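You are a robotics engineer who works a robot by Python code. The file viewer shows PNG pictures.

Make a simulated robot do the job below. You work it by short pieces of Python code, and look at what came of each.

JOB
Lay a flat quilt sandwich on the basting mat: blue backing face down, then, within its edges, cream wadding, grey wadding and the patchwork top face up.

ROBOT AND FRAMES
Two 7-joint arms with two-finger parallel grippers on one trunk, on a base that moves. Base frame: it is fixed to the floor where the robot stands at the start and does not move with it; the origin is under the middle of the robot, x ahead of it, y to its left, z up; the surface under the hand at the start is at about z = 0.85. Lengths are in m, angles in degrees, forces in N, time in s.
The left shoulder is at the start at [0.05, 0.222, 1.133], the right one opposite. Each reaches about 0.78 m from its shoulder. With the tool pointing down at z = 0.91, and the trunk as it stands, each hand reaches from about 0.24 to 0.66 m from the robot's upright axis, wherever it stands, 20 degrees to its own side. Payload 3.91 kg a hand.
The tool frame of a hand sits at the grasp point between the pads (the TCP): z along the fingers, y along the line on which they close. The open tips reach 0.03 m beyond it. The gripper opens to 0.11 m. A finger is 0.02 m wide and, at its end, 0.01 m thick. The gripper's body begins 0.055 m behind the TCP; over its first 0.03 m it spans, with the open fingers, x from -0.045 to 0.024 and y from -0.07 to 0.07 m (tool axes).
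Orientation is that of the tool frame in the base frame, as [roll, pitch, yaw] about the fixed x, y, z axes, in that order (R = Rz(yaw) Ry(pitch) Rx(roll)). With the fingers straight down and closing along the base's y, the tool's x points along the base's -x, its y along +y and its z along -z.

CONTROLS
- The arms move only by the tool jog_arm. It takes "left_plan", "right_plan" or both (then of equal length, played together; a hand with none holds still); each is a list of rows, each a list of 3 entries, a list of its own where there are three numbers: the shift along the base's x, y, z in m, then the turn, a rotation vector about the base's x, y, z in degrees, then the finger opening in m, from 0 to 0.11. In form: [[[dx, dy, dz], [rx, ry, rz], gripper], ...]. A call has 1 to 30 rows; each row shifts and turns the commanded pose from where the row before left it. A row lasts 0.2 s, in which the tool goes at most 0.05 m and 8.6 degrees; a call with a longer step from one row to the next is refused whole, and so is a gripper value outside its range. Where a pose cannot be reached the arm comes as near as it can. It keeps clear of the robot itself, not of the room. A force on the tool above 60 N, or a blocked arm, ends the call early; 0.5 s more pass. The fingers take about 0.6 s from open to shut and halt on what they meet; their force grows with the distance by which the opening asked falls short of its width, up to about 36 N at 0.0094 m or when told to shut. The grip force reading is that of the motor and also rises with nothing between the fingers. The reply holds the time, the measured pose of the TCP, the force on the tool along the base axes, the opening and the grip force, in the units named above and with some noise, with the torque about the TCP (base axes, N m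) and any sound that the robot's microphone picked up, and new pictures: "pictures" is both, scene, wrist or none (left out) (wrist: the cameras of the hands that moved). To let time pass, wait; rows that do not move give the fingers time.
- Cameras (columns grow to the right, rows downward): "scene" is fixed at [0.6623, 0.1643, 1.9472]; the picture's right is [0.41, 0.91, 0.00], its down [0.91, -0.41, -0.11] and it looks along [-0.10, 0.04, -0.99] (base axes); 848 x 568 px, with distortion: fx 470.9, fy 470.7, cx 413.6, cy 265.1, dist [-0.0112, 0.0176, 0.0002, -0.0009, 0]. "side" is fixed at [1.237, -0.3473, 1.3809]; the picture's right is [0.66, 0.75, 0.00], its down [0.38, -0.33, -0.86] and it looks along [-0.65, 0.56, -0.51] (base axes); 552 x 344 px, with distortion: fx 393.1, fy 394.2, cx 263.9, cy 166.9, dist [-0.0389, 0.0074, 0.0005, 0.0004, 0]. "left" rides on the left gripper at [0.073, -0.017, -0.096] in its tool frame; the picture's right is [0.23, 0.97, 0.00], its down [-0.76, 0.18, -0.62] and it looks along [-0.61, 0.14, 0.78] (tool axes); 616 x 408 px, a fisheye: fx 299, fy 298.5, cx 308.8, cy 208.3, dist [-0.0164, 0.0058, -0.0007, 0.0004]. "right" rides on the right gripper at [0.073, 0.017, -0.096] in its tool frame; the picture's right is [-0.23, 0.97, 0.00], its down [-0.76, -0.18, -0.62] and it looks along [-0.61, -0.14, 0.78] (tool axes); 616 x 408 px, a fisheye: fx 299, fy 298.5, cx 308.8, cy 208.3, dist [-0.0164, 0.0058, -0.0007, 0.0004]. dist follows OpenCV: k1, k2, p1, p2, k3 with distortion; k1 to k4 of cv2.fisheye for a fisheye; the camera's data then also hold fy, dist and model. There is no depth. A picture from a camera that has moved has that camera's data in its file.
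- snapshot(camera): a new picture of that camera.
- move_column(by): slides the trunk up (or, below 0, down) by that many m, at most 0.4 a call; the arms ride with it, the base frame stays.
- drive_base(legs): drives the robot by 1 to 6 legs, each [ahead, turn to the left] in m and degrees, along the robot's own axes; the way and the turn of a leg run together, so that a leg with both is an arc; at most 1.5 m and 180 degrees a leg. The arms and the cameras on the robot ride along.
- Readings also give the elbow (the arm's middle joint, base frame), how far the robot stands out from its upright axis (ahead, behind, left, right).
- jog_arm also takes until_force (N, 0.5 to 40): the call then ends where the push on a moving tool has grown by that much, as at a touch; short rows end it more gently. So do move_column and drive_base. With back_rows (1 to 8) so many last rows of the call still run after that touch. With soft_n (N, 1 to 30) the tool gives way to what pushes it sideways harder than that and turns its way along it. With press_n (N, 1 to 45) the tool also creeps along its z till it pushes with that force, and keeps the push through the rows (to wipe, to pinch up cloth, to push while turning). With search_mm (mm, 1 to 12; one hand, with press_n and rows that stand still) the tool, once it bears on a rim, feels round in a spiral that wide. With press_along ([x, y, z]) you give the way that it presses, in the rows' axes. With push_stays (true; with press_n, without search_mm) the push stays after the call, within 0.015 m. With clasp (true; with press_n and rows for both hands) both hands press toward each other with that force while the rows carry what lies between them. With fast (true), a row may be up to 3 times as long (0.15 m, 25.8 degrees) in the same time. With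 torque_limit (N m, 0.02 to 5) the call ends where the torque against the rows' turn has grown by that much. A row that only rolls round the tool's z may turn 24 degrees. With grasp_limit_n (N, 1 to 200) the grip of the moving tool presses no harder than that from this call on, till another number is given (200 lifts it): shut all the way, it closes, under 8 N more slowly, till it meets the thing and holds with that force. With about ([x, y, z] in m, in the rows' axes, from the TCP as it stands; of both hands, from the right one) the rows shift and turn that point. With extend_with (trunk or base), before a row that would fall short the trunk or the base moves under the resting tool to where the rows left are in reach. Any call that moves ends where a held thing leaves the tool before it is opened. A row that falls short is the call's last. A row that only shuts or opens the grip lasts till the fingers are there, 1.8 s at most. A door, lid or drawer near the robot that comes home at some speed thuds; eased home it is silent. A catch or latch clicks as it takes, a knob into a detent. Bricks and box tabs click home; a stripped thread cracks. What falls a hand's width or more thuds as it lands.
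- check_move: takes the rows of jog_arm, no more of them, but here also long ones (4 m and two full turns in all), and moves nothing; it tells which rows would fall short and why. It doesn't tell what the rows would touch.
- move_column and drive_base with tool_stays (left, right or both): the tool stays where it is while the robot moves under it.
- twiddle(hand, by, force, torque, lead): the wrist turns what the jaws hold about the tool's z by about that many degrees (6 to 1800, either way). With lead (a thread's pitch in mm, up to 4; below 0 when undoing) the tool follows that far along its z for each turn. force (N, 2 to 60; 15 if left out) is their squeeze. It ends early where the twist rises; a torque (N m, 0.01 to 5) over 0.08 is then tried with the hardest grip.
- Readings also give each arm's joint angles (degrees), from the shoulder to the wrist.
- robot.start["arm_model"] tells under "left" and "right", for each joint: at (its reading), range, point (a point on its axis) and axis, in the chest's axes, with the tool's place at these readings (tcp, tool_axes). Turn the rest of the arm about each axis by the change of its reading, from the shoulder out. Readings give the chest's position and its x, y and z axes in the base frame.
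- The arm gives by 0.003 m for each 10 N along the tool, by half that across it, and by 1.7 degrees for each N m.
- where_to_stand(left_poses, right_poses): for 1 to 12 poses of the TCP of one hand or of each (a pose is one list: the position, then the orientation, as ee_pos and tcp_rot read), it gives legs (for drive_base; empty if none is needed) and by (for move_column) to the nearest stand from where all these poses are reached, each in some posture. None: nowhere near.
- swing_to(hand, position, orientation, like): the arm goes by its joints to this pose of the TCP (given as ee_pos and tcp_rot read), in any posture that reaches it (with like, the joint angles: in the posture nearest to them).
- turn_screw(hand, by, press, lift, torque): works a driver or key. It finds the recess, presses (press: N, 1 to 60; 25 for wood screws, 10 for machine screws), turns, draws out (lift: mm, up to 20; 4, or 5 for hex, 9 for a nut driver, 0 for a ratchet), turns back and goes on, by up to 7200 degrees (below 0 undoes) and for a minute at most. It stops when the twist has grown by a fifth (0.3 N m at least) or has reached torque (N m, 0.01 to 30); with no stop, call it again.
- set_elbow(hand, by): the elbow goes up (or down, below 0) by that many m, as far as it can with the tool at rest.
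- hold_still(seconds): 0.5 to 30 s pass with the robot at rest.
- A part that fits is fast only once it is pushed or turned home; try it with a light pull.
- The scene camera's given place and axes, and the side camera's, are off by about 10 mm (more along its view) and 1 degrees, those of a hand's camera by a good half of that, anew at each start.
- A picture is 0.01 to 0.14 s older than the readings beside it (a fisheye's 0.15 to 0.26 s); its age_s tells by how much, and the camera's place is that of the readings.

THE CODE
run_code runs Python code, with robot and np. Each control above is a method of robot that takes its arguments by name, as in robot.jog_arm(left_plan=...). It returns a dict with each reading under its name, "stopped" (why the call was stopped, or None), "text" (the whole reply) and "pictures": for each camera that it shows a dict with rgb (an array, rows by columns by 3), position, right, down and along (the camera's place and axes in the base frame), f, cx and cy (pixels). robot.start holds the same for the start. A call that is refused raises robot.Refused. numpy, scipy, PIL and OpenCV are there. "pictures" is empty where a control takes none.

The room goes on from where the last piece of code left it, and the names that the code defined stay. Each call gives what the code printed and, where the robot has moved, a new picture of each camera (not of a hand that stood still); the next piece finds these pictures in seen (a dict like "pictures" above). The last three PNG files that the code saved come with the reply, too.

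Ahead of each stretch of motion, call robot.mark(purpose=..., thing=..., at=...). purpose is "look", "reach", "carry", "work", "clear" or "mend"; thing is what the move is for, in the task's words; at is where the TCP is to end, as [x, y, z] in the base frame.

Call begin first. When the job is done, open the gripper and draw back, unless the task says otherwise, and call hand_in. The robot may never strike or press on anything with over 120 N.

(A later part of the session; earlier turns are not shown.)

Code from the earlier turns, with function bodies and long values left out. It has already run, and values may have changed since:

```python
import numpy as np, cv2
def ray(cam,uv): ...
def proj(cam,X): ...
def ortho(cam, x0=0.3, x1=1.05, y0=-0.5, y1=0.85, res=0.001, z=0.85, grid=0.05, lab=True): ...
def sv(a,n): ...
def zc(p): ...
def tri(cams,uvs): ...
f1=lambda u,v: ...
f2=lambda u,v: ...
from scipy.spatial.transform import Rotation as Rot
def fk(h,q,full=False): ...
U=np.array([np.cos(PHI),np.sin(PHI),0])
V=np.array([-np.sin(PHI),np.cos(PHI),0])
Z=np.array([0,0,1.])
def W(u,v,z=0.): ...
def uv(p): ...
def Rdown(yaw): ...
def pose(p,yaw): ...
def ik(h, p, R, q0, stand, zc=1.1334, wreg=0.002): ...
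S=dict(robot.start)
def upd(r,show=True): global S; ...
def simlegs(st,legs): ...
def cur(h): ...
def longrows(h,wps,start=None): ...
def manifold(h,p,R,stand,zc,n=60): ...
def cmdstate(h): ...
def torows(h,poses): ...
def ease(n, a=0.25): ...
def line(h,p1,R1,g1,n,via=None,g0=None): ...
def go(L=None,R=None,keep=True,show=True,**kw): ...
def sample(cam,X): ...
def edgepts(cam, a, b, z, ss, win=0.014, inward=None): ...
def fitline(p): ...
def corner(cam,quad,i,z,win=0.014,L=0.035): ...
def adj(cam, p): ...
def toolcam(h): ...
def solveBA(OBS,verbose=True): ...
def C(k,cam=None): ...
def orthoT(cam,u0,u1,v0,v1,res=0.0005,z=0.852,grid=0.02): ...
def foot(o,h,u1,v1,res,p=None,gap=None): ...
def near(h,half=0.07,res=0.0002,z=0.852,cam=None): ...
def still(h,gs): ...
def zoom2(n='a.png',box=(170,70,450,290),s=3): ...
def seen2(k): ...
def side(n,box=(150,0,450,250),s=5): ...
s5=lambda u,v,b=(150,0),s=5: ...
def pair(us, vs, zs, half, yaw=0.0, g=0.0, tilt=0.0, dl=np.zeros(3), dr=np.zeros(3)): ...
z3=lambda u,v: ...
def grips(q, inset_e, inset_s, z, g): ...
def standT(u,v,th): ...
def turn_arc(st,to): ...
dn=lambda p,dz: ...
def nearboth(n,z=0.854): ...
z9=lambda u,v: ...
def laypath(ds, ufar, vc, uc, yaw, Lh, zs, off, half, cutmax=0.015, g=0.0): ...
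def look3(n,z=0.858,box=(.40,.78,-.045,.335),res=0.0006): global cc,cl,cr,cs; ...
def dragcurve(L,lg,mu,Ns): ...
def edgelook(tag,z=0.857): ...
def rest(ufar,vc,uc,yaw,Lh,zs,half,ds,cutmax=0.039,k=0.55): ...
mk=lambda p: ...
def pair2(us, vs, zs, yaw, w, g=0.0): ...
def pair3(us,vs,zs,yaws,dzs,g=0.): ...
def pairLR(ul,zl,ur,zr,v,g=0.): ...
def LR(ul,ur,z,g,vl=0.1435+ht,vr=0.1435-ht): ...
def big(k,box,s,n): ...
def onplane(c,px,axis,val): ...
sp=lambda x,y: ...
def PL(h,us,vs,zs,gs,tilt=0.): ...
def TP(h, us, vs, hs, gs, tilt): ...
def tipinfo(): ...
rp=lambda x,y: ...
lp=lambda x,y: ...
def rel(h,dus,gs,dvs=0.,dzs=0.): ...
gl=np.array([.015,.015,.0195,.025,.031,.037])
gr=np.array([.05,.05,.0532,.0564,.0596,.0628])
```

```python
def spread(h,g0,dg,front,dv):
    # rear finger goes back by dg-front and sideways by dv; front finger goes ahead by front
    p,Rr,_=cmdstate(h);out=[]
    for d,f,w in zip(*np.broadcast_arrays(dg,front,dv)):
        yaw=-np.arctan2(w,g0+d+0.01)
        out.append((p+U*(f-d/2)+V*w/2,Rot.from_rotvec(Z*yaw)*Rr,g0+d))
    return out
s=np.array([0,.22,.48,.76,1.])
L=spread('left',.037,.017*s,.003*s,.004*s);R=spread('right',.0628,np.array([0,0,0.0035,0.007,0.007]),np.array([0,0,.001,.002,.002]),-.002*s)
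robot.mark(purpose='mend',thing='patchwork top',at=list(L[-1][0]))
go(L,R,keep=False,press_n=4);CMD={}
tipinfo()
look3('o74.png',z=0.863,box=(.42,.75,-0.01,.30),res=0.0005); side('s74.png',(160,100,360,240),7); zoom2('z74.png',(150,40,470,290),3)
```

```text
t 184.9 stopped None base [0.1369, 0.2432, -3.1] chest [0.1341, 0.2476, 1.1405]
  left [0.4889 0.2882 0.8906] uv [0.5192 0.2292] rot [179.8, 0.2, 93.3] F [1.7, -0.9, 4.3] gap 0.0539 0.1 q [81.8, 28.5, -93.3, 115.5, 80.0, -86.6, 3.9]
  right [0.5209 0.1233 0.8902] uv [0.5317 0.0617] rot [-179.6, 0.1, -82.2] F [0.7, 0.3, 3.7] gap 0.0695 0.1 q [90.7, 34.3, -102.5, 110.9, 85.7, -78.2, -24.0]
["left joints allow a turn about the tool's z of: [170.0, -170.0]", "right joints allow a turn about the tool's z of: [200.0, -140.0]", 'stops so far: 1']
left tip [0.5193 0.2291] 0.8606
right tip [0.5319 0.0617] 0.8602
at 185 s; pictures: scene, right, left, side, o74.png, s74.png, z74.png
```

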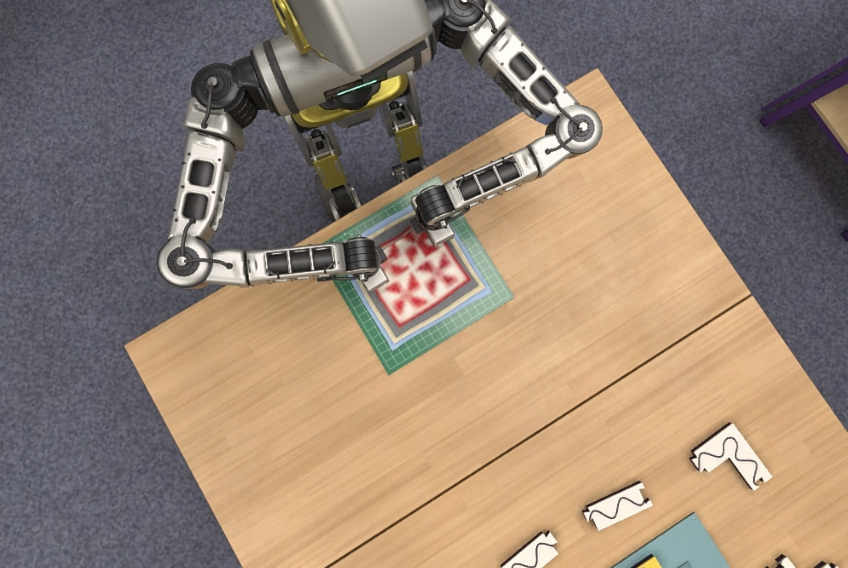

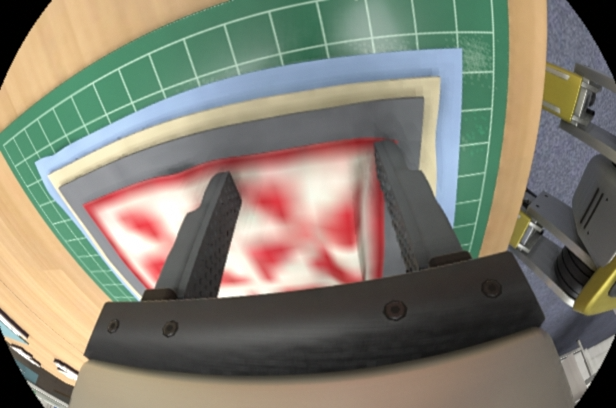

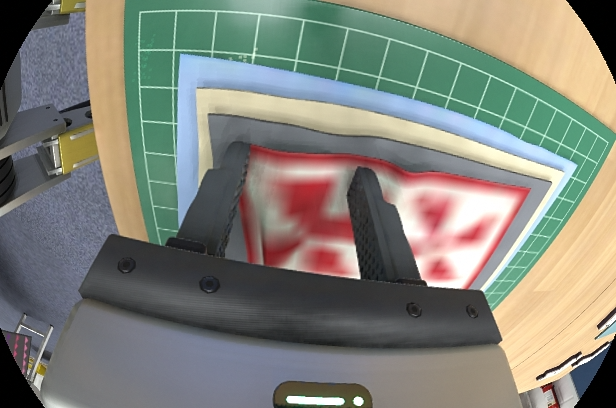

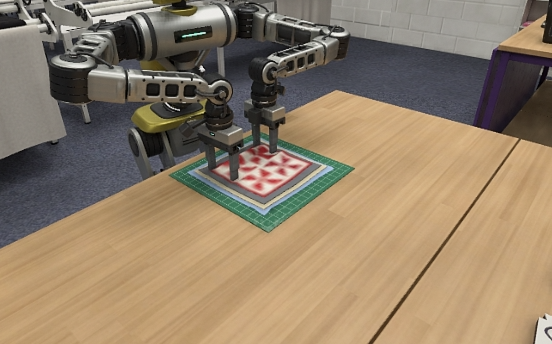

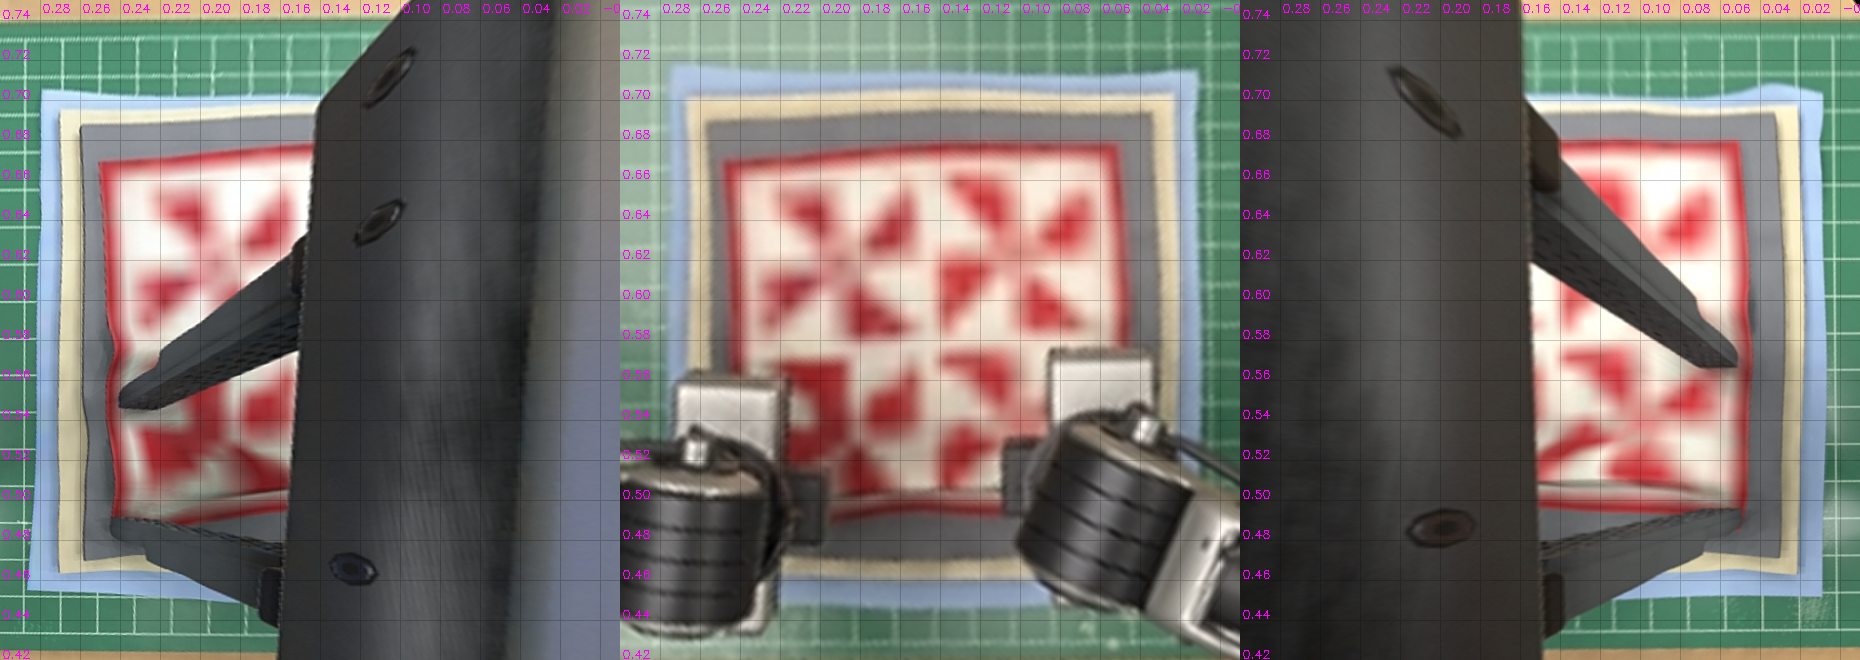

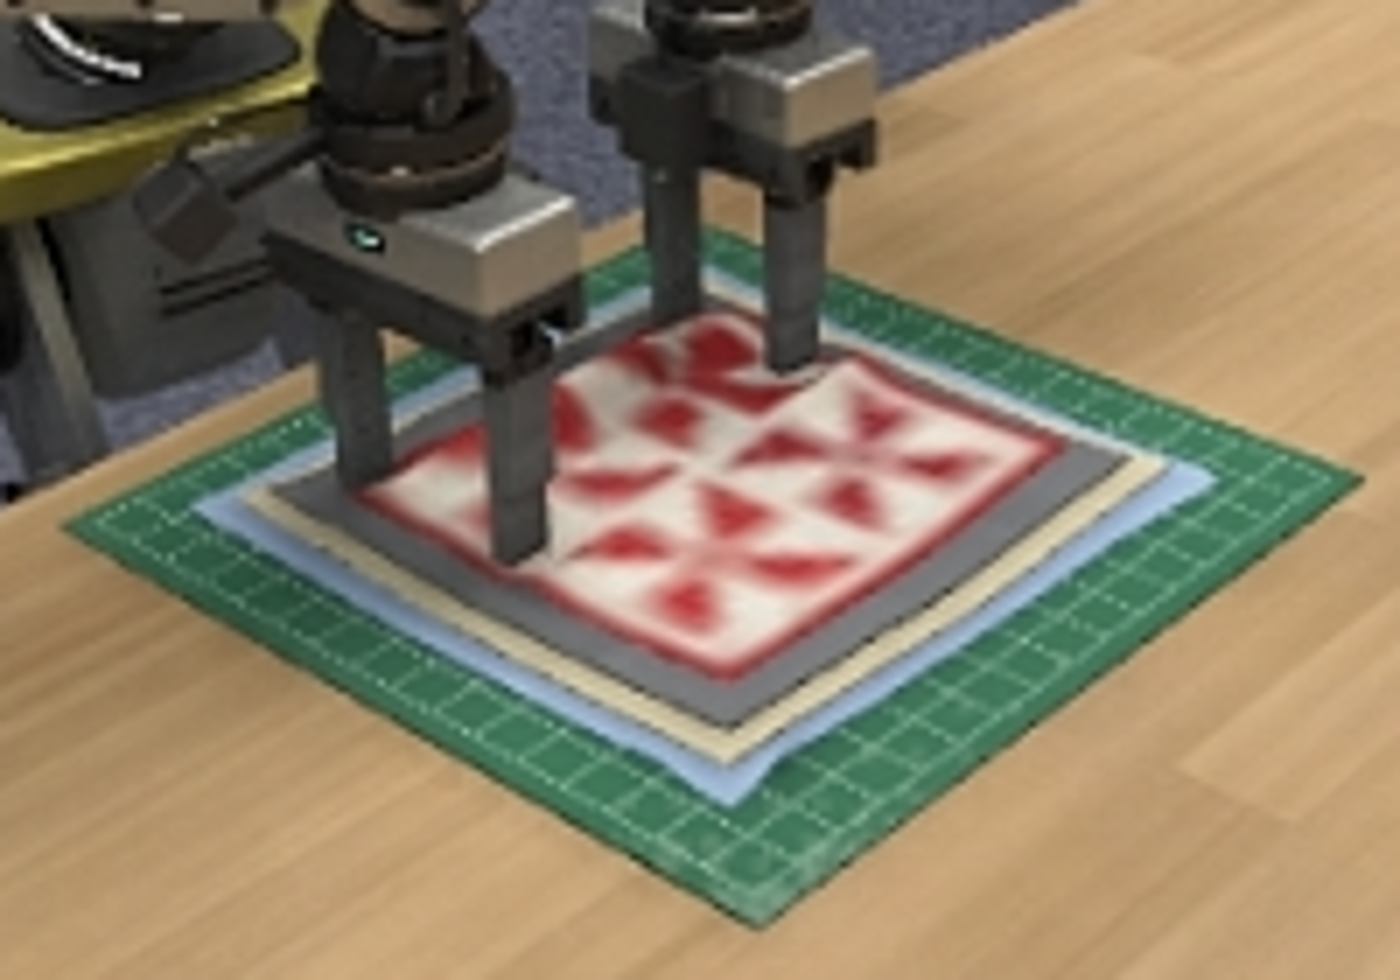

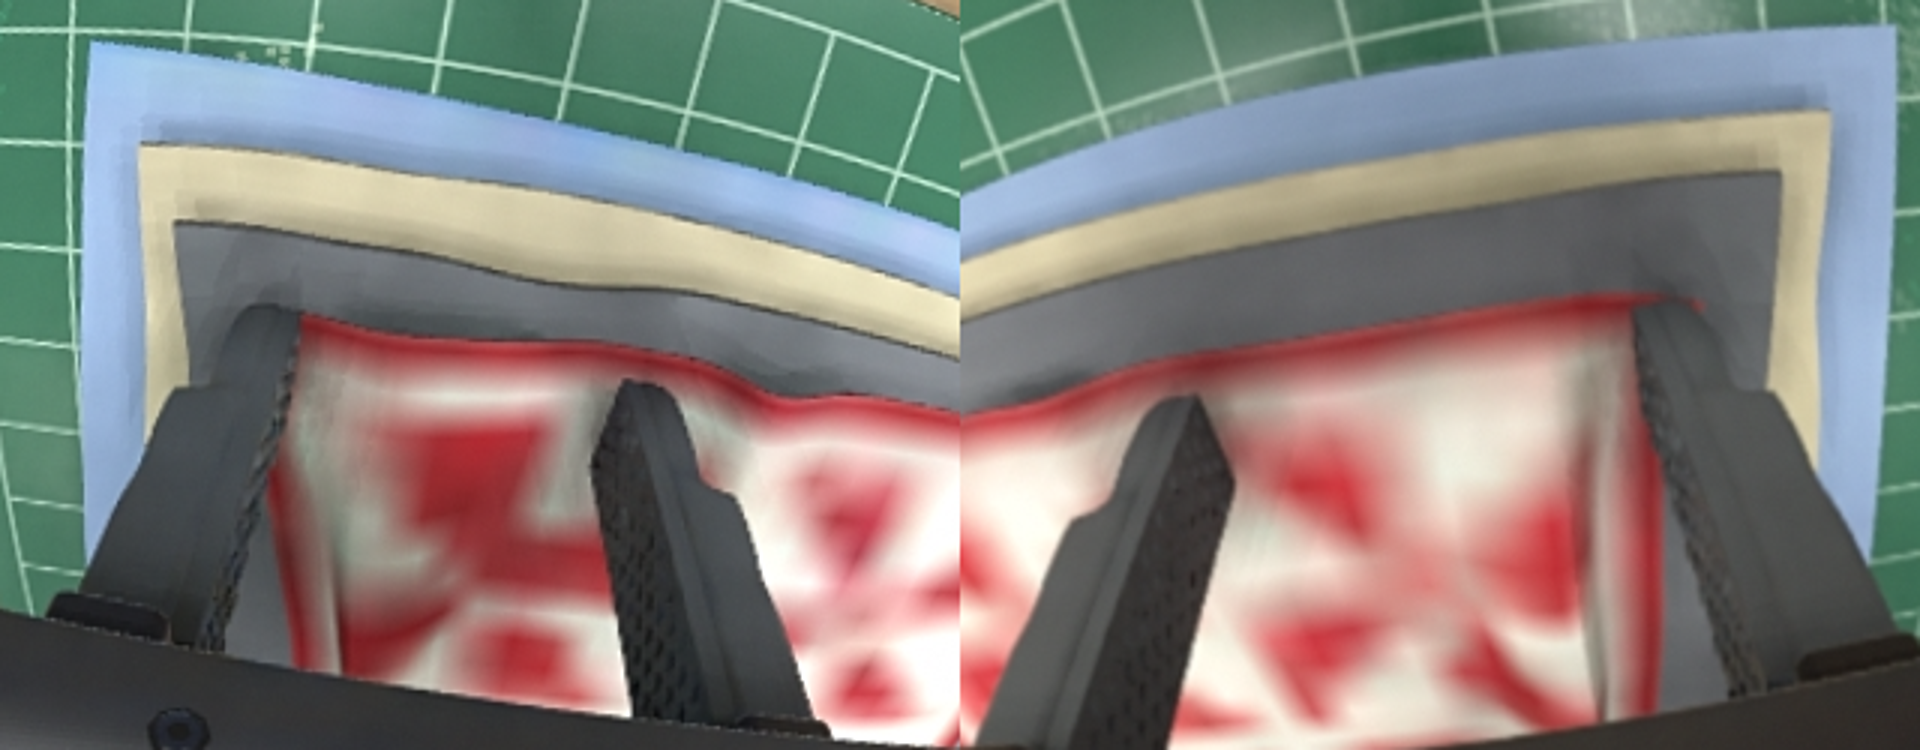

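```python
pl,Rl,gl=cmdstate('left');pr,Rr,gr=cmdstate('right')
ul,vl=uv(pl);ur,vr=uv(pr)
R=PL('right',[ur,ur-.001,.529,.527,.526,.525],[vr,vr+.004,vr+.025,vr+.055,.140,.146],[0.897,0.912,0.922,0.924,0.921,0.917],[gr,gr,.062,.052,.045,.041])
L=[(W(ul,vl,0.897),Rl,gl),(W(ul,vl+.004,0.912),Rl,gl)]+PL('left',[.522,.526,.529,.530],[.25,.272,.287,.292],[.924,.932,.936,.937],gl)
robot.mark(purpose='mend',thing='patchwork top',at=list(R[-1][0]))
print(robot.check_move(left_plan=torows('left',L),right_plan=torows('right',R))['text'])
go(L,R);tipinfo()
look3('o75.png',z=0.863,box=(.42,.75,-0.01,.30),res=0.0005); side('s75.png',(160,100,360,240),7); zoom2('z75.png',(150,40,470,290),3)
```

```text
every row is in reach
t 186.6 stopped None base [0.1369, 0.2432, -3.1] chest [0.1345, 0.2473, 1.1412]
  left [0.4911 0.3544 0.9368] uv [0.5291 0.2947] rot [-179.7, -0.3, 96.5] F [-0.5, 0.4, -0.6] gap 0.0542 0.1 q [86.8, 41.7, -89.2, 122.4, 87.6, -90.5, 0.3]
  right [0.5029 0.2065 0.9156] uv [0.5236 0.1464] rot [-179.9, -0.1, -82.9] F [-0.1, -0.4, -0.1] gap 0.0413 0.0 q [93.5, 19.7, -100.4, 107.4, 90.6, -80.4, -12.7]
["left joints allow a turn about the tool's z of: [170.0, -170.0]", "right joints allow a turn about the tool's z of: [180.0, -150.0]", 'stops so far: 1']
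left tip [0.5289 0.2948] 0.9068
right tip [0.5236 0.1464] 0.8856
at 187 s; pictures: scene, right, left, side, o75.png, s75.png, z75.png
```

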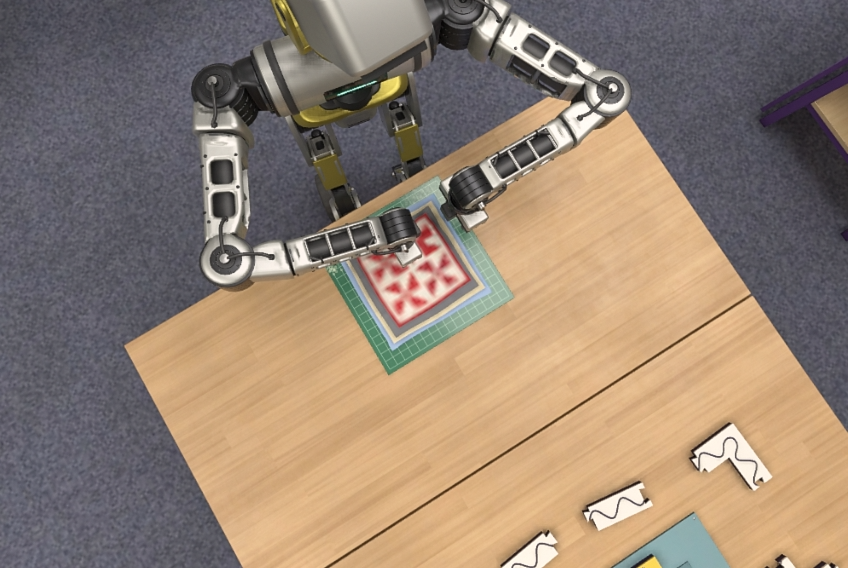

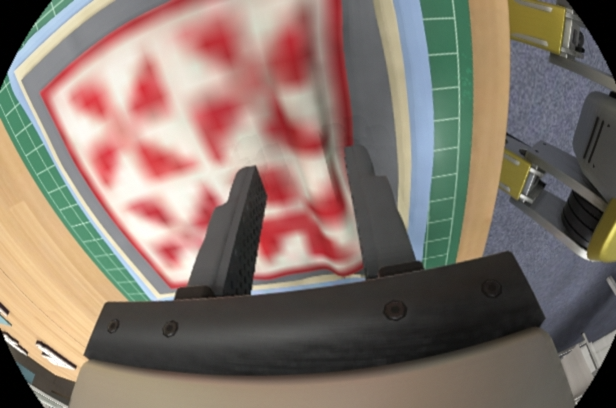

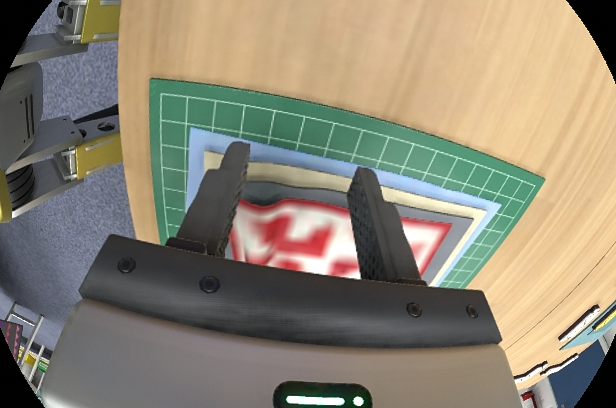

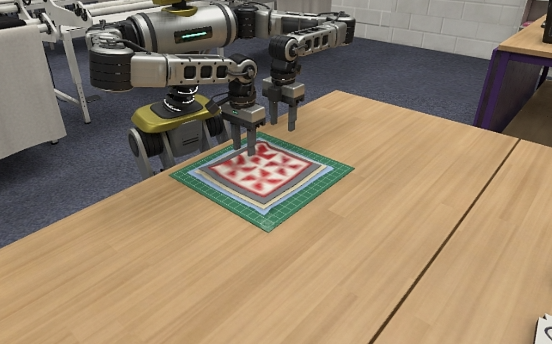

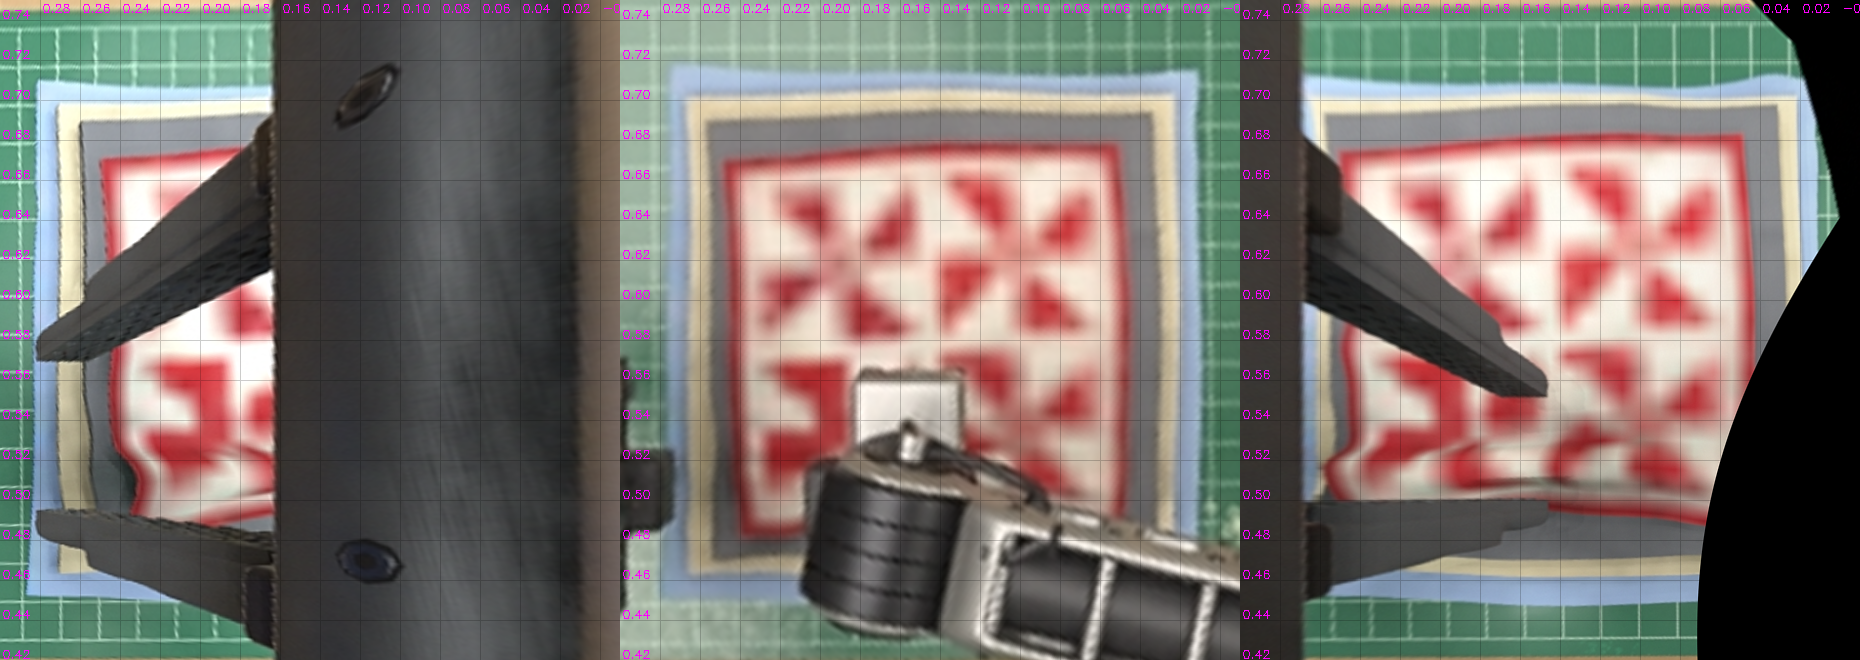

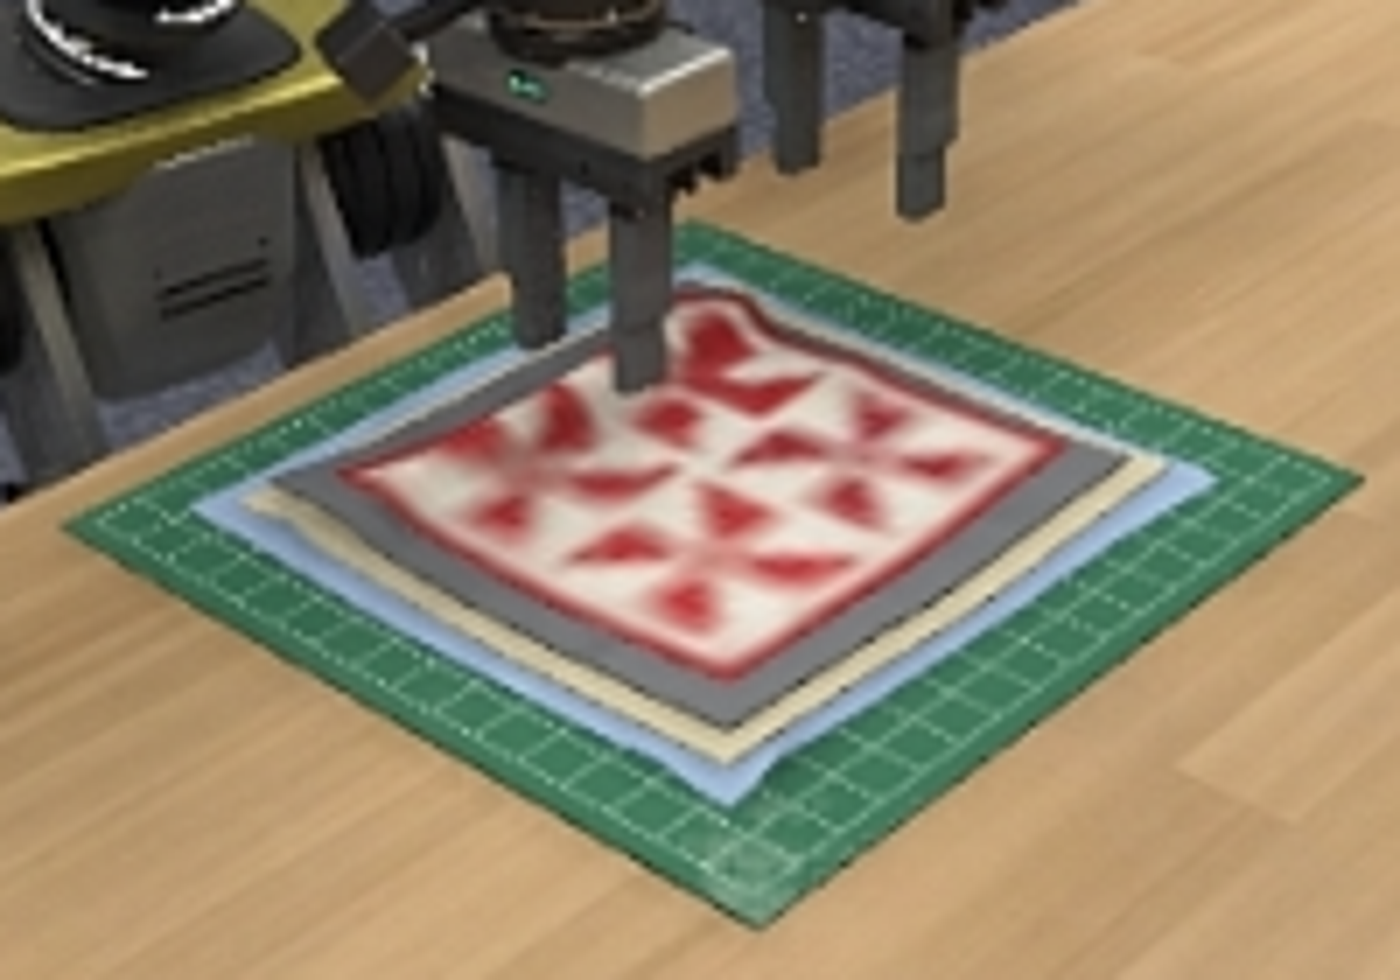

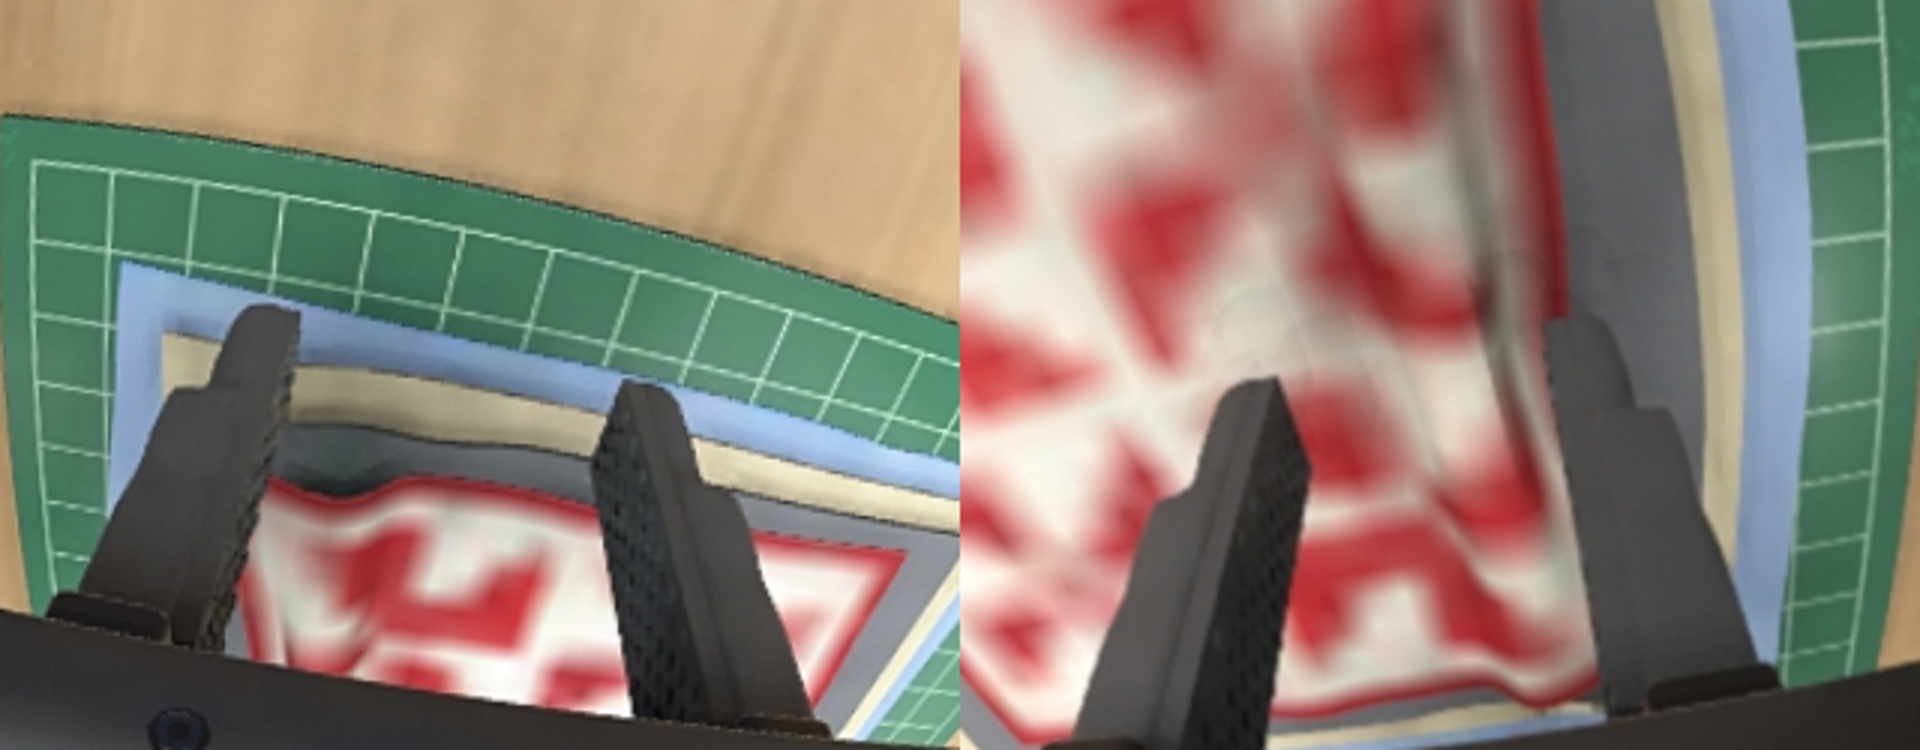

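```python
R=PL('right',[.5255,.5255,.5255],.148,[0.909,0.900,0.894],0.041)
robot.mark(purpose='mend',thing='patchwork top',at=list(W(0.52,0.148,0.891)))
go(None,R)
dg=np.array([0,0,0,.0045,.009,.0135]);
go(None,spread('right',.041,dg,dg*0.08,0.),keep=False,press_n=4);CMD.pop('right',None)
tipinfo()
look3('o76.png',z=0.863,box=(.42,.75,-0.01,.30),res=0.0005); side('s76.png',(160,100,360,240),7); big('right',(150,0,470,310),4,'r76.png')
```

```text
t 187.6 stopped None base [0.1369, 0.2432, -3.1] chest [0.1347, 0.2474, 1.1408]
  left [0.4907 0.3546 0.9364] uv [0.5287 0.2949] rot [-179.7, -0.3, 96.5] F [0.8, 0.3, 0.3] gap 0.0542 0.1 q [86.7, 41.7, -89.1, 122.5, 87.5, -90.5, 0.3]
  right [0.5038 0.209  0.8923] uv [0.5247 0.1488] rot [180.0, -0.1, -82.8] F [0.5, -0.3, 1.5] gap 0.0413 0.1 q [91.0, 18.8, -102.0, 106.1, 87.8, -78.7, -12.8]
["right joints allow a turn about the tool's z of: [180.0, -150.0]", 'stops so far: 1']
t 189.2 stopped None base [0.1369, 0.2432, -3.1] chest [0.1346, 0.2474, 1.1408]
  left [0.4906 0.3545 0.9363] uv [0.5286 0.2948] rot [-179.7, -0.3, 96.5] F [-1.0, 0.9, 0.1] gap 0.0542 0.0 q [86.7, 41.7, -89.2, 122.5, 87.5, -90.5, 0.3]
  right [0.4987 0.2079 0.8921] uv [0.5196 0.1483] rot [-179.9, -0.1, -82.9] F [0.9, -0.7, 2.0] gap 0.0542 0.1 q [90.9, 19.1, -102.1, 107.3, 87.3, -78.6, -11.7]
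["right joints allow a turn about the tool's z of: [180.0, -160.0]", 'stops so far: 1']
left tip [0.5285 0.295 ] 0.9063
right tip [0.5196 0.1482] 0.8621
at 189 s; pictures: scene, right, side, o76.png, s76.png, r76.png
```

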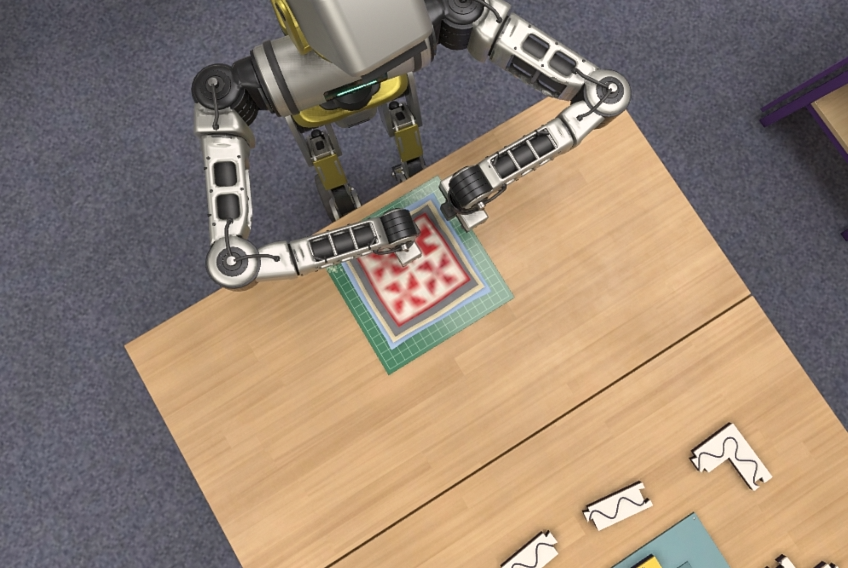

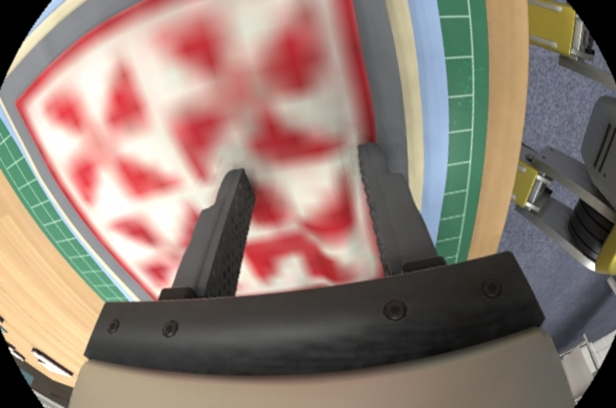

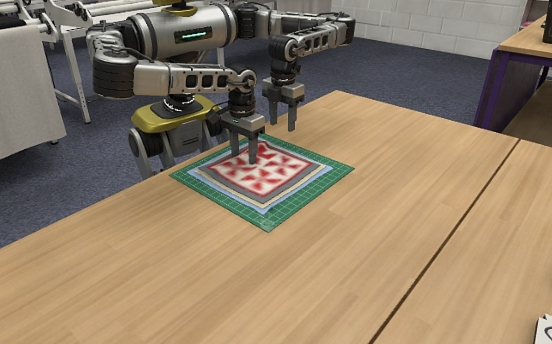

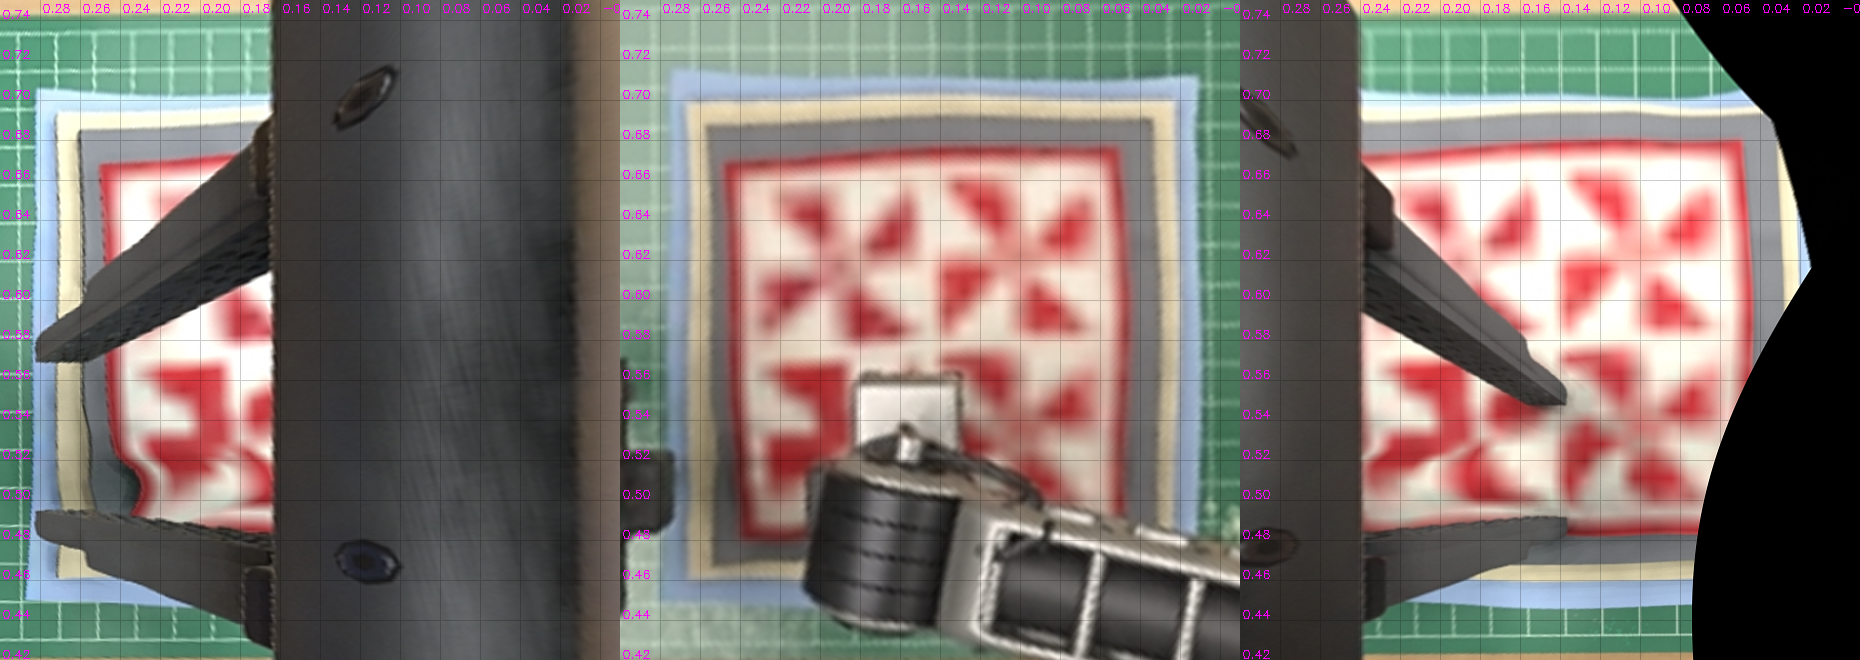

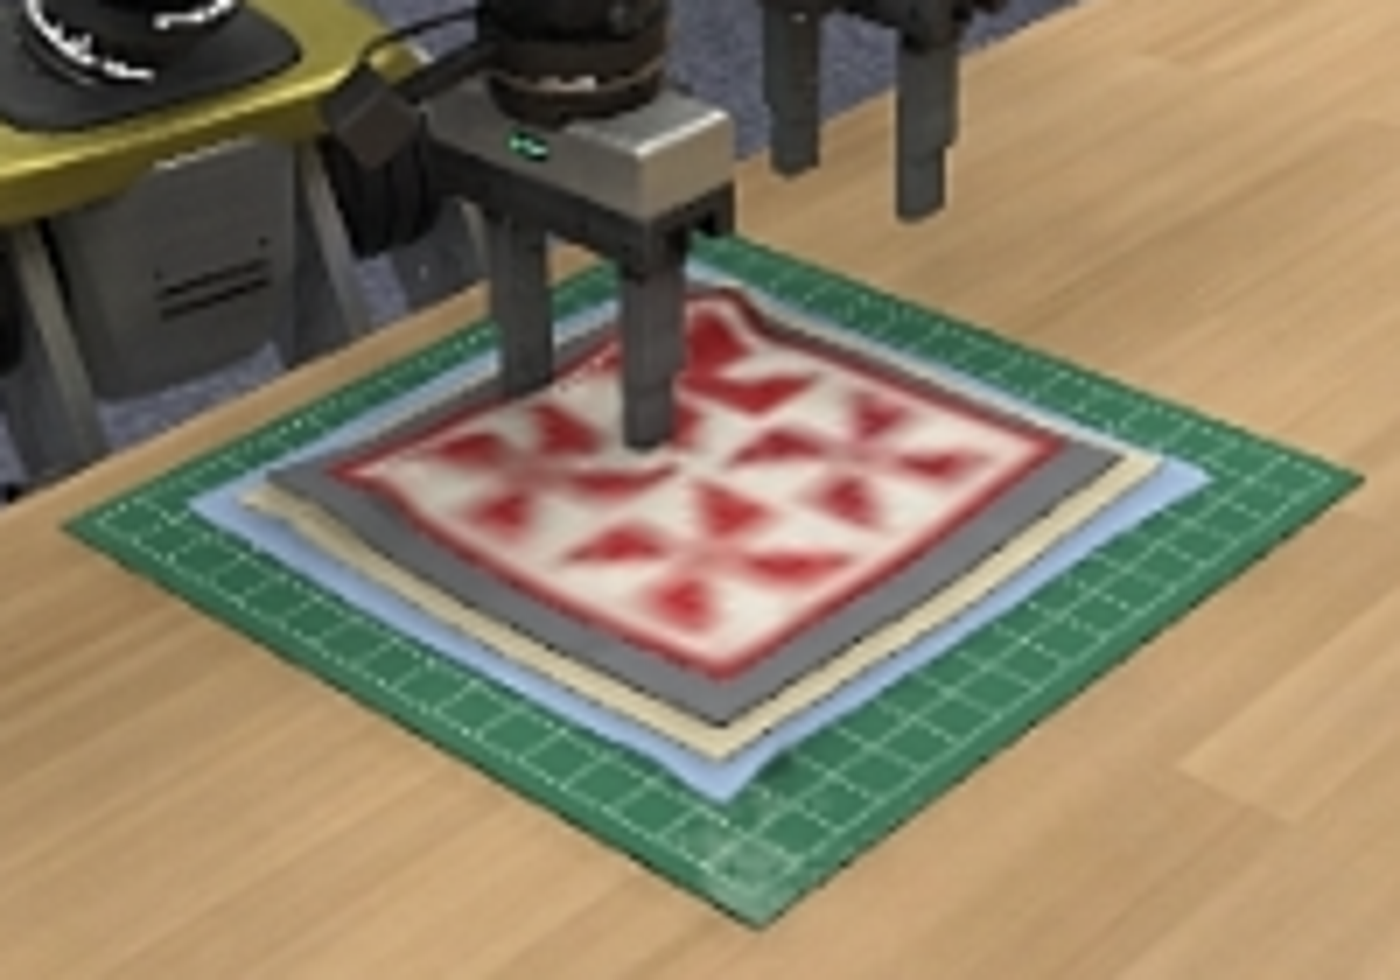

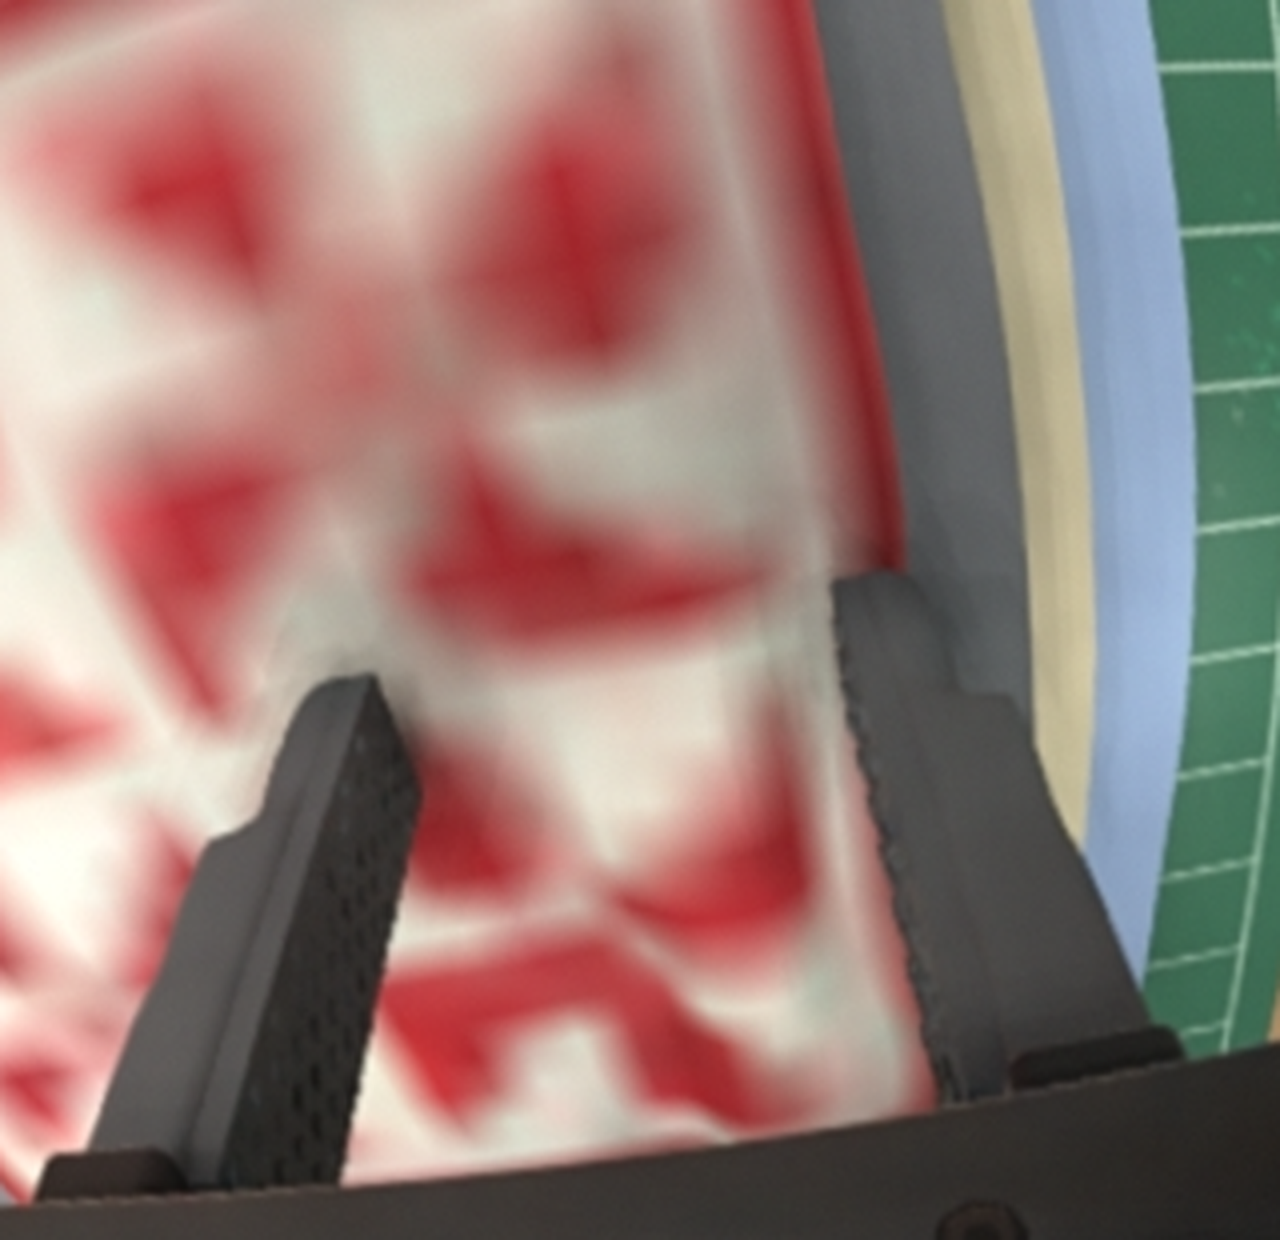

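```python
pr,Rr,gr=cmdstate('right');ur,vr=uv(pr)
R=[(W(ur,vr,0.898),Rr,gr),(W(ur,vr-.004,0.910),Rr,gr)]+PL('right',[.516,.510,.505,.503,.503,.503,.503],[.128,.100,.074,.063,.062,.062,.062],[.918,.921,.919,.913,.906,.899,.895],[.04,.024,.011,.004,.004,.004,.004])
L=PL('left',[.528,.525,.519,.512,.507,.505,.505,.505,.505],[.292,.283,.266,.248,.236,.233,.233,.233,.233],[.937,.936,.933,.928,.922,.915,.907,.900,.895],[.05,.042,.032,.021,.011,.004,.004,.004,.004])
robot.mark(purpose='work',thing='patchwork top',at=list(W(0.505,0.233,0.891)))
go(L,R)
go(still('left',[.004]*5),still('right',[.004]*5),keep=False,press_n=6);CMD={}
tipinfo()
look3('o77.png',z=0.863,box=(.42,.75,-0.01,.30),res=0.0005); side('s77.png',(160,100,360,240),7); zoom2('z77.png',(150,40,470,290),3)
```

```text
t 191.5 stopped None base [0.1369, 0.2432, -3.1] chest [0.1346, 0.2468, 1.149]
  left [0.4733 0.2919 0.892 ] uv [0.5041 0.2347] rot [-179.7, -0.5, 96.5] F [-1.3, 0.4, -0.4] gap 0.0044 0.1 q [80.6, 28.7, -93.8, 118.1, 79.2, -87.0, 9.5]
  right [0.4912 0.1201 0.8936] uv [0.5019 0.062 ] rot [179.6, 0.1, -83.4] F [0.6, -0.3, 0.4] gap 0.0041 0.1 q [89.7, 36.4, -103.1, 116.8, 84.1, -78.3, -18.8]
["left joints allow a turn about the tool's z of: [180.0, -170.0]", "right joints allow a turn about the tool's z of: [190.0, -150.0]", 'stops so far: 1']
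t 192.7 stopped None base [0.1369, 0.2432, -3.1] chest [0.1356, 0.2477, 1.1492]
  left [0.472  0.2909 0.8903] uv [0.5027 0.2338] rot [-179.8, -0.5, 96.5] F [-0.6, 0.4, 6.7] gap 0.0043 0.1 q [80.2, 28.7, -94.0, 117.9, 78.6, -86.7, 9.5]
  right [0.4918 0.1204 0.8895] uv [0.5025 0.0622] rot [179.7, 0.1, -83.5] F [-0.1, -1.0, 6.6] gap 0.0041 0.1 q [89.3, 36.4, -103.3, 116.7, 83.5, -78.0, -18.7]
["left joints allow a turn about the tool's z of: [180.0, -170.0]", "right joints allow a turn about the tool's z of: [190.0, -150.0]", 'stops so far: 1']
left tip [0.5026 0.2341] 0.8603
right tip [0.5023 0.0623] 0.8595
at 193 s; pictures: scene, right, left, side, o77.png, s77.png, z77.png
```

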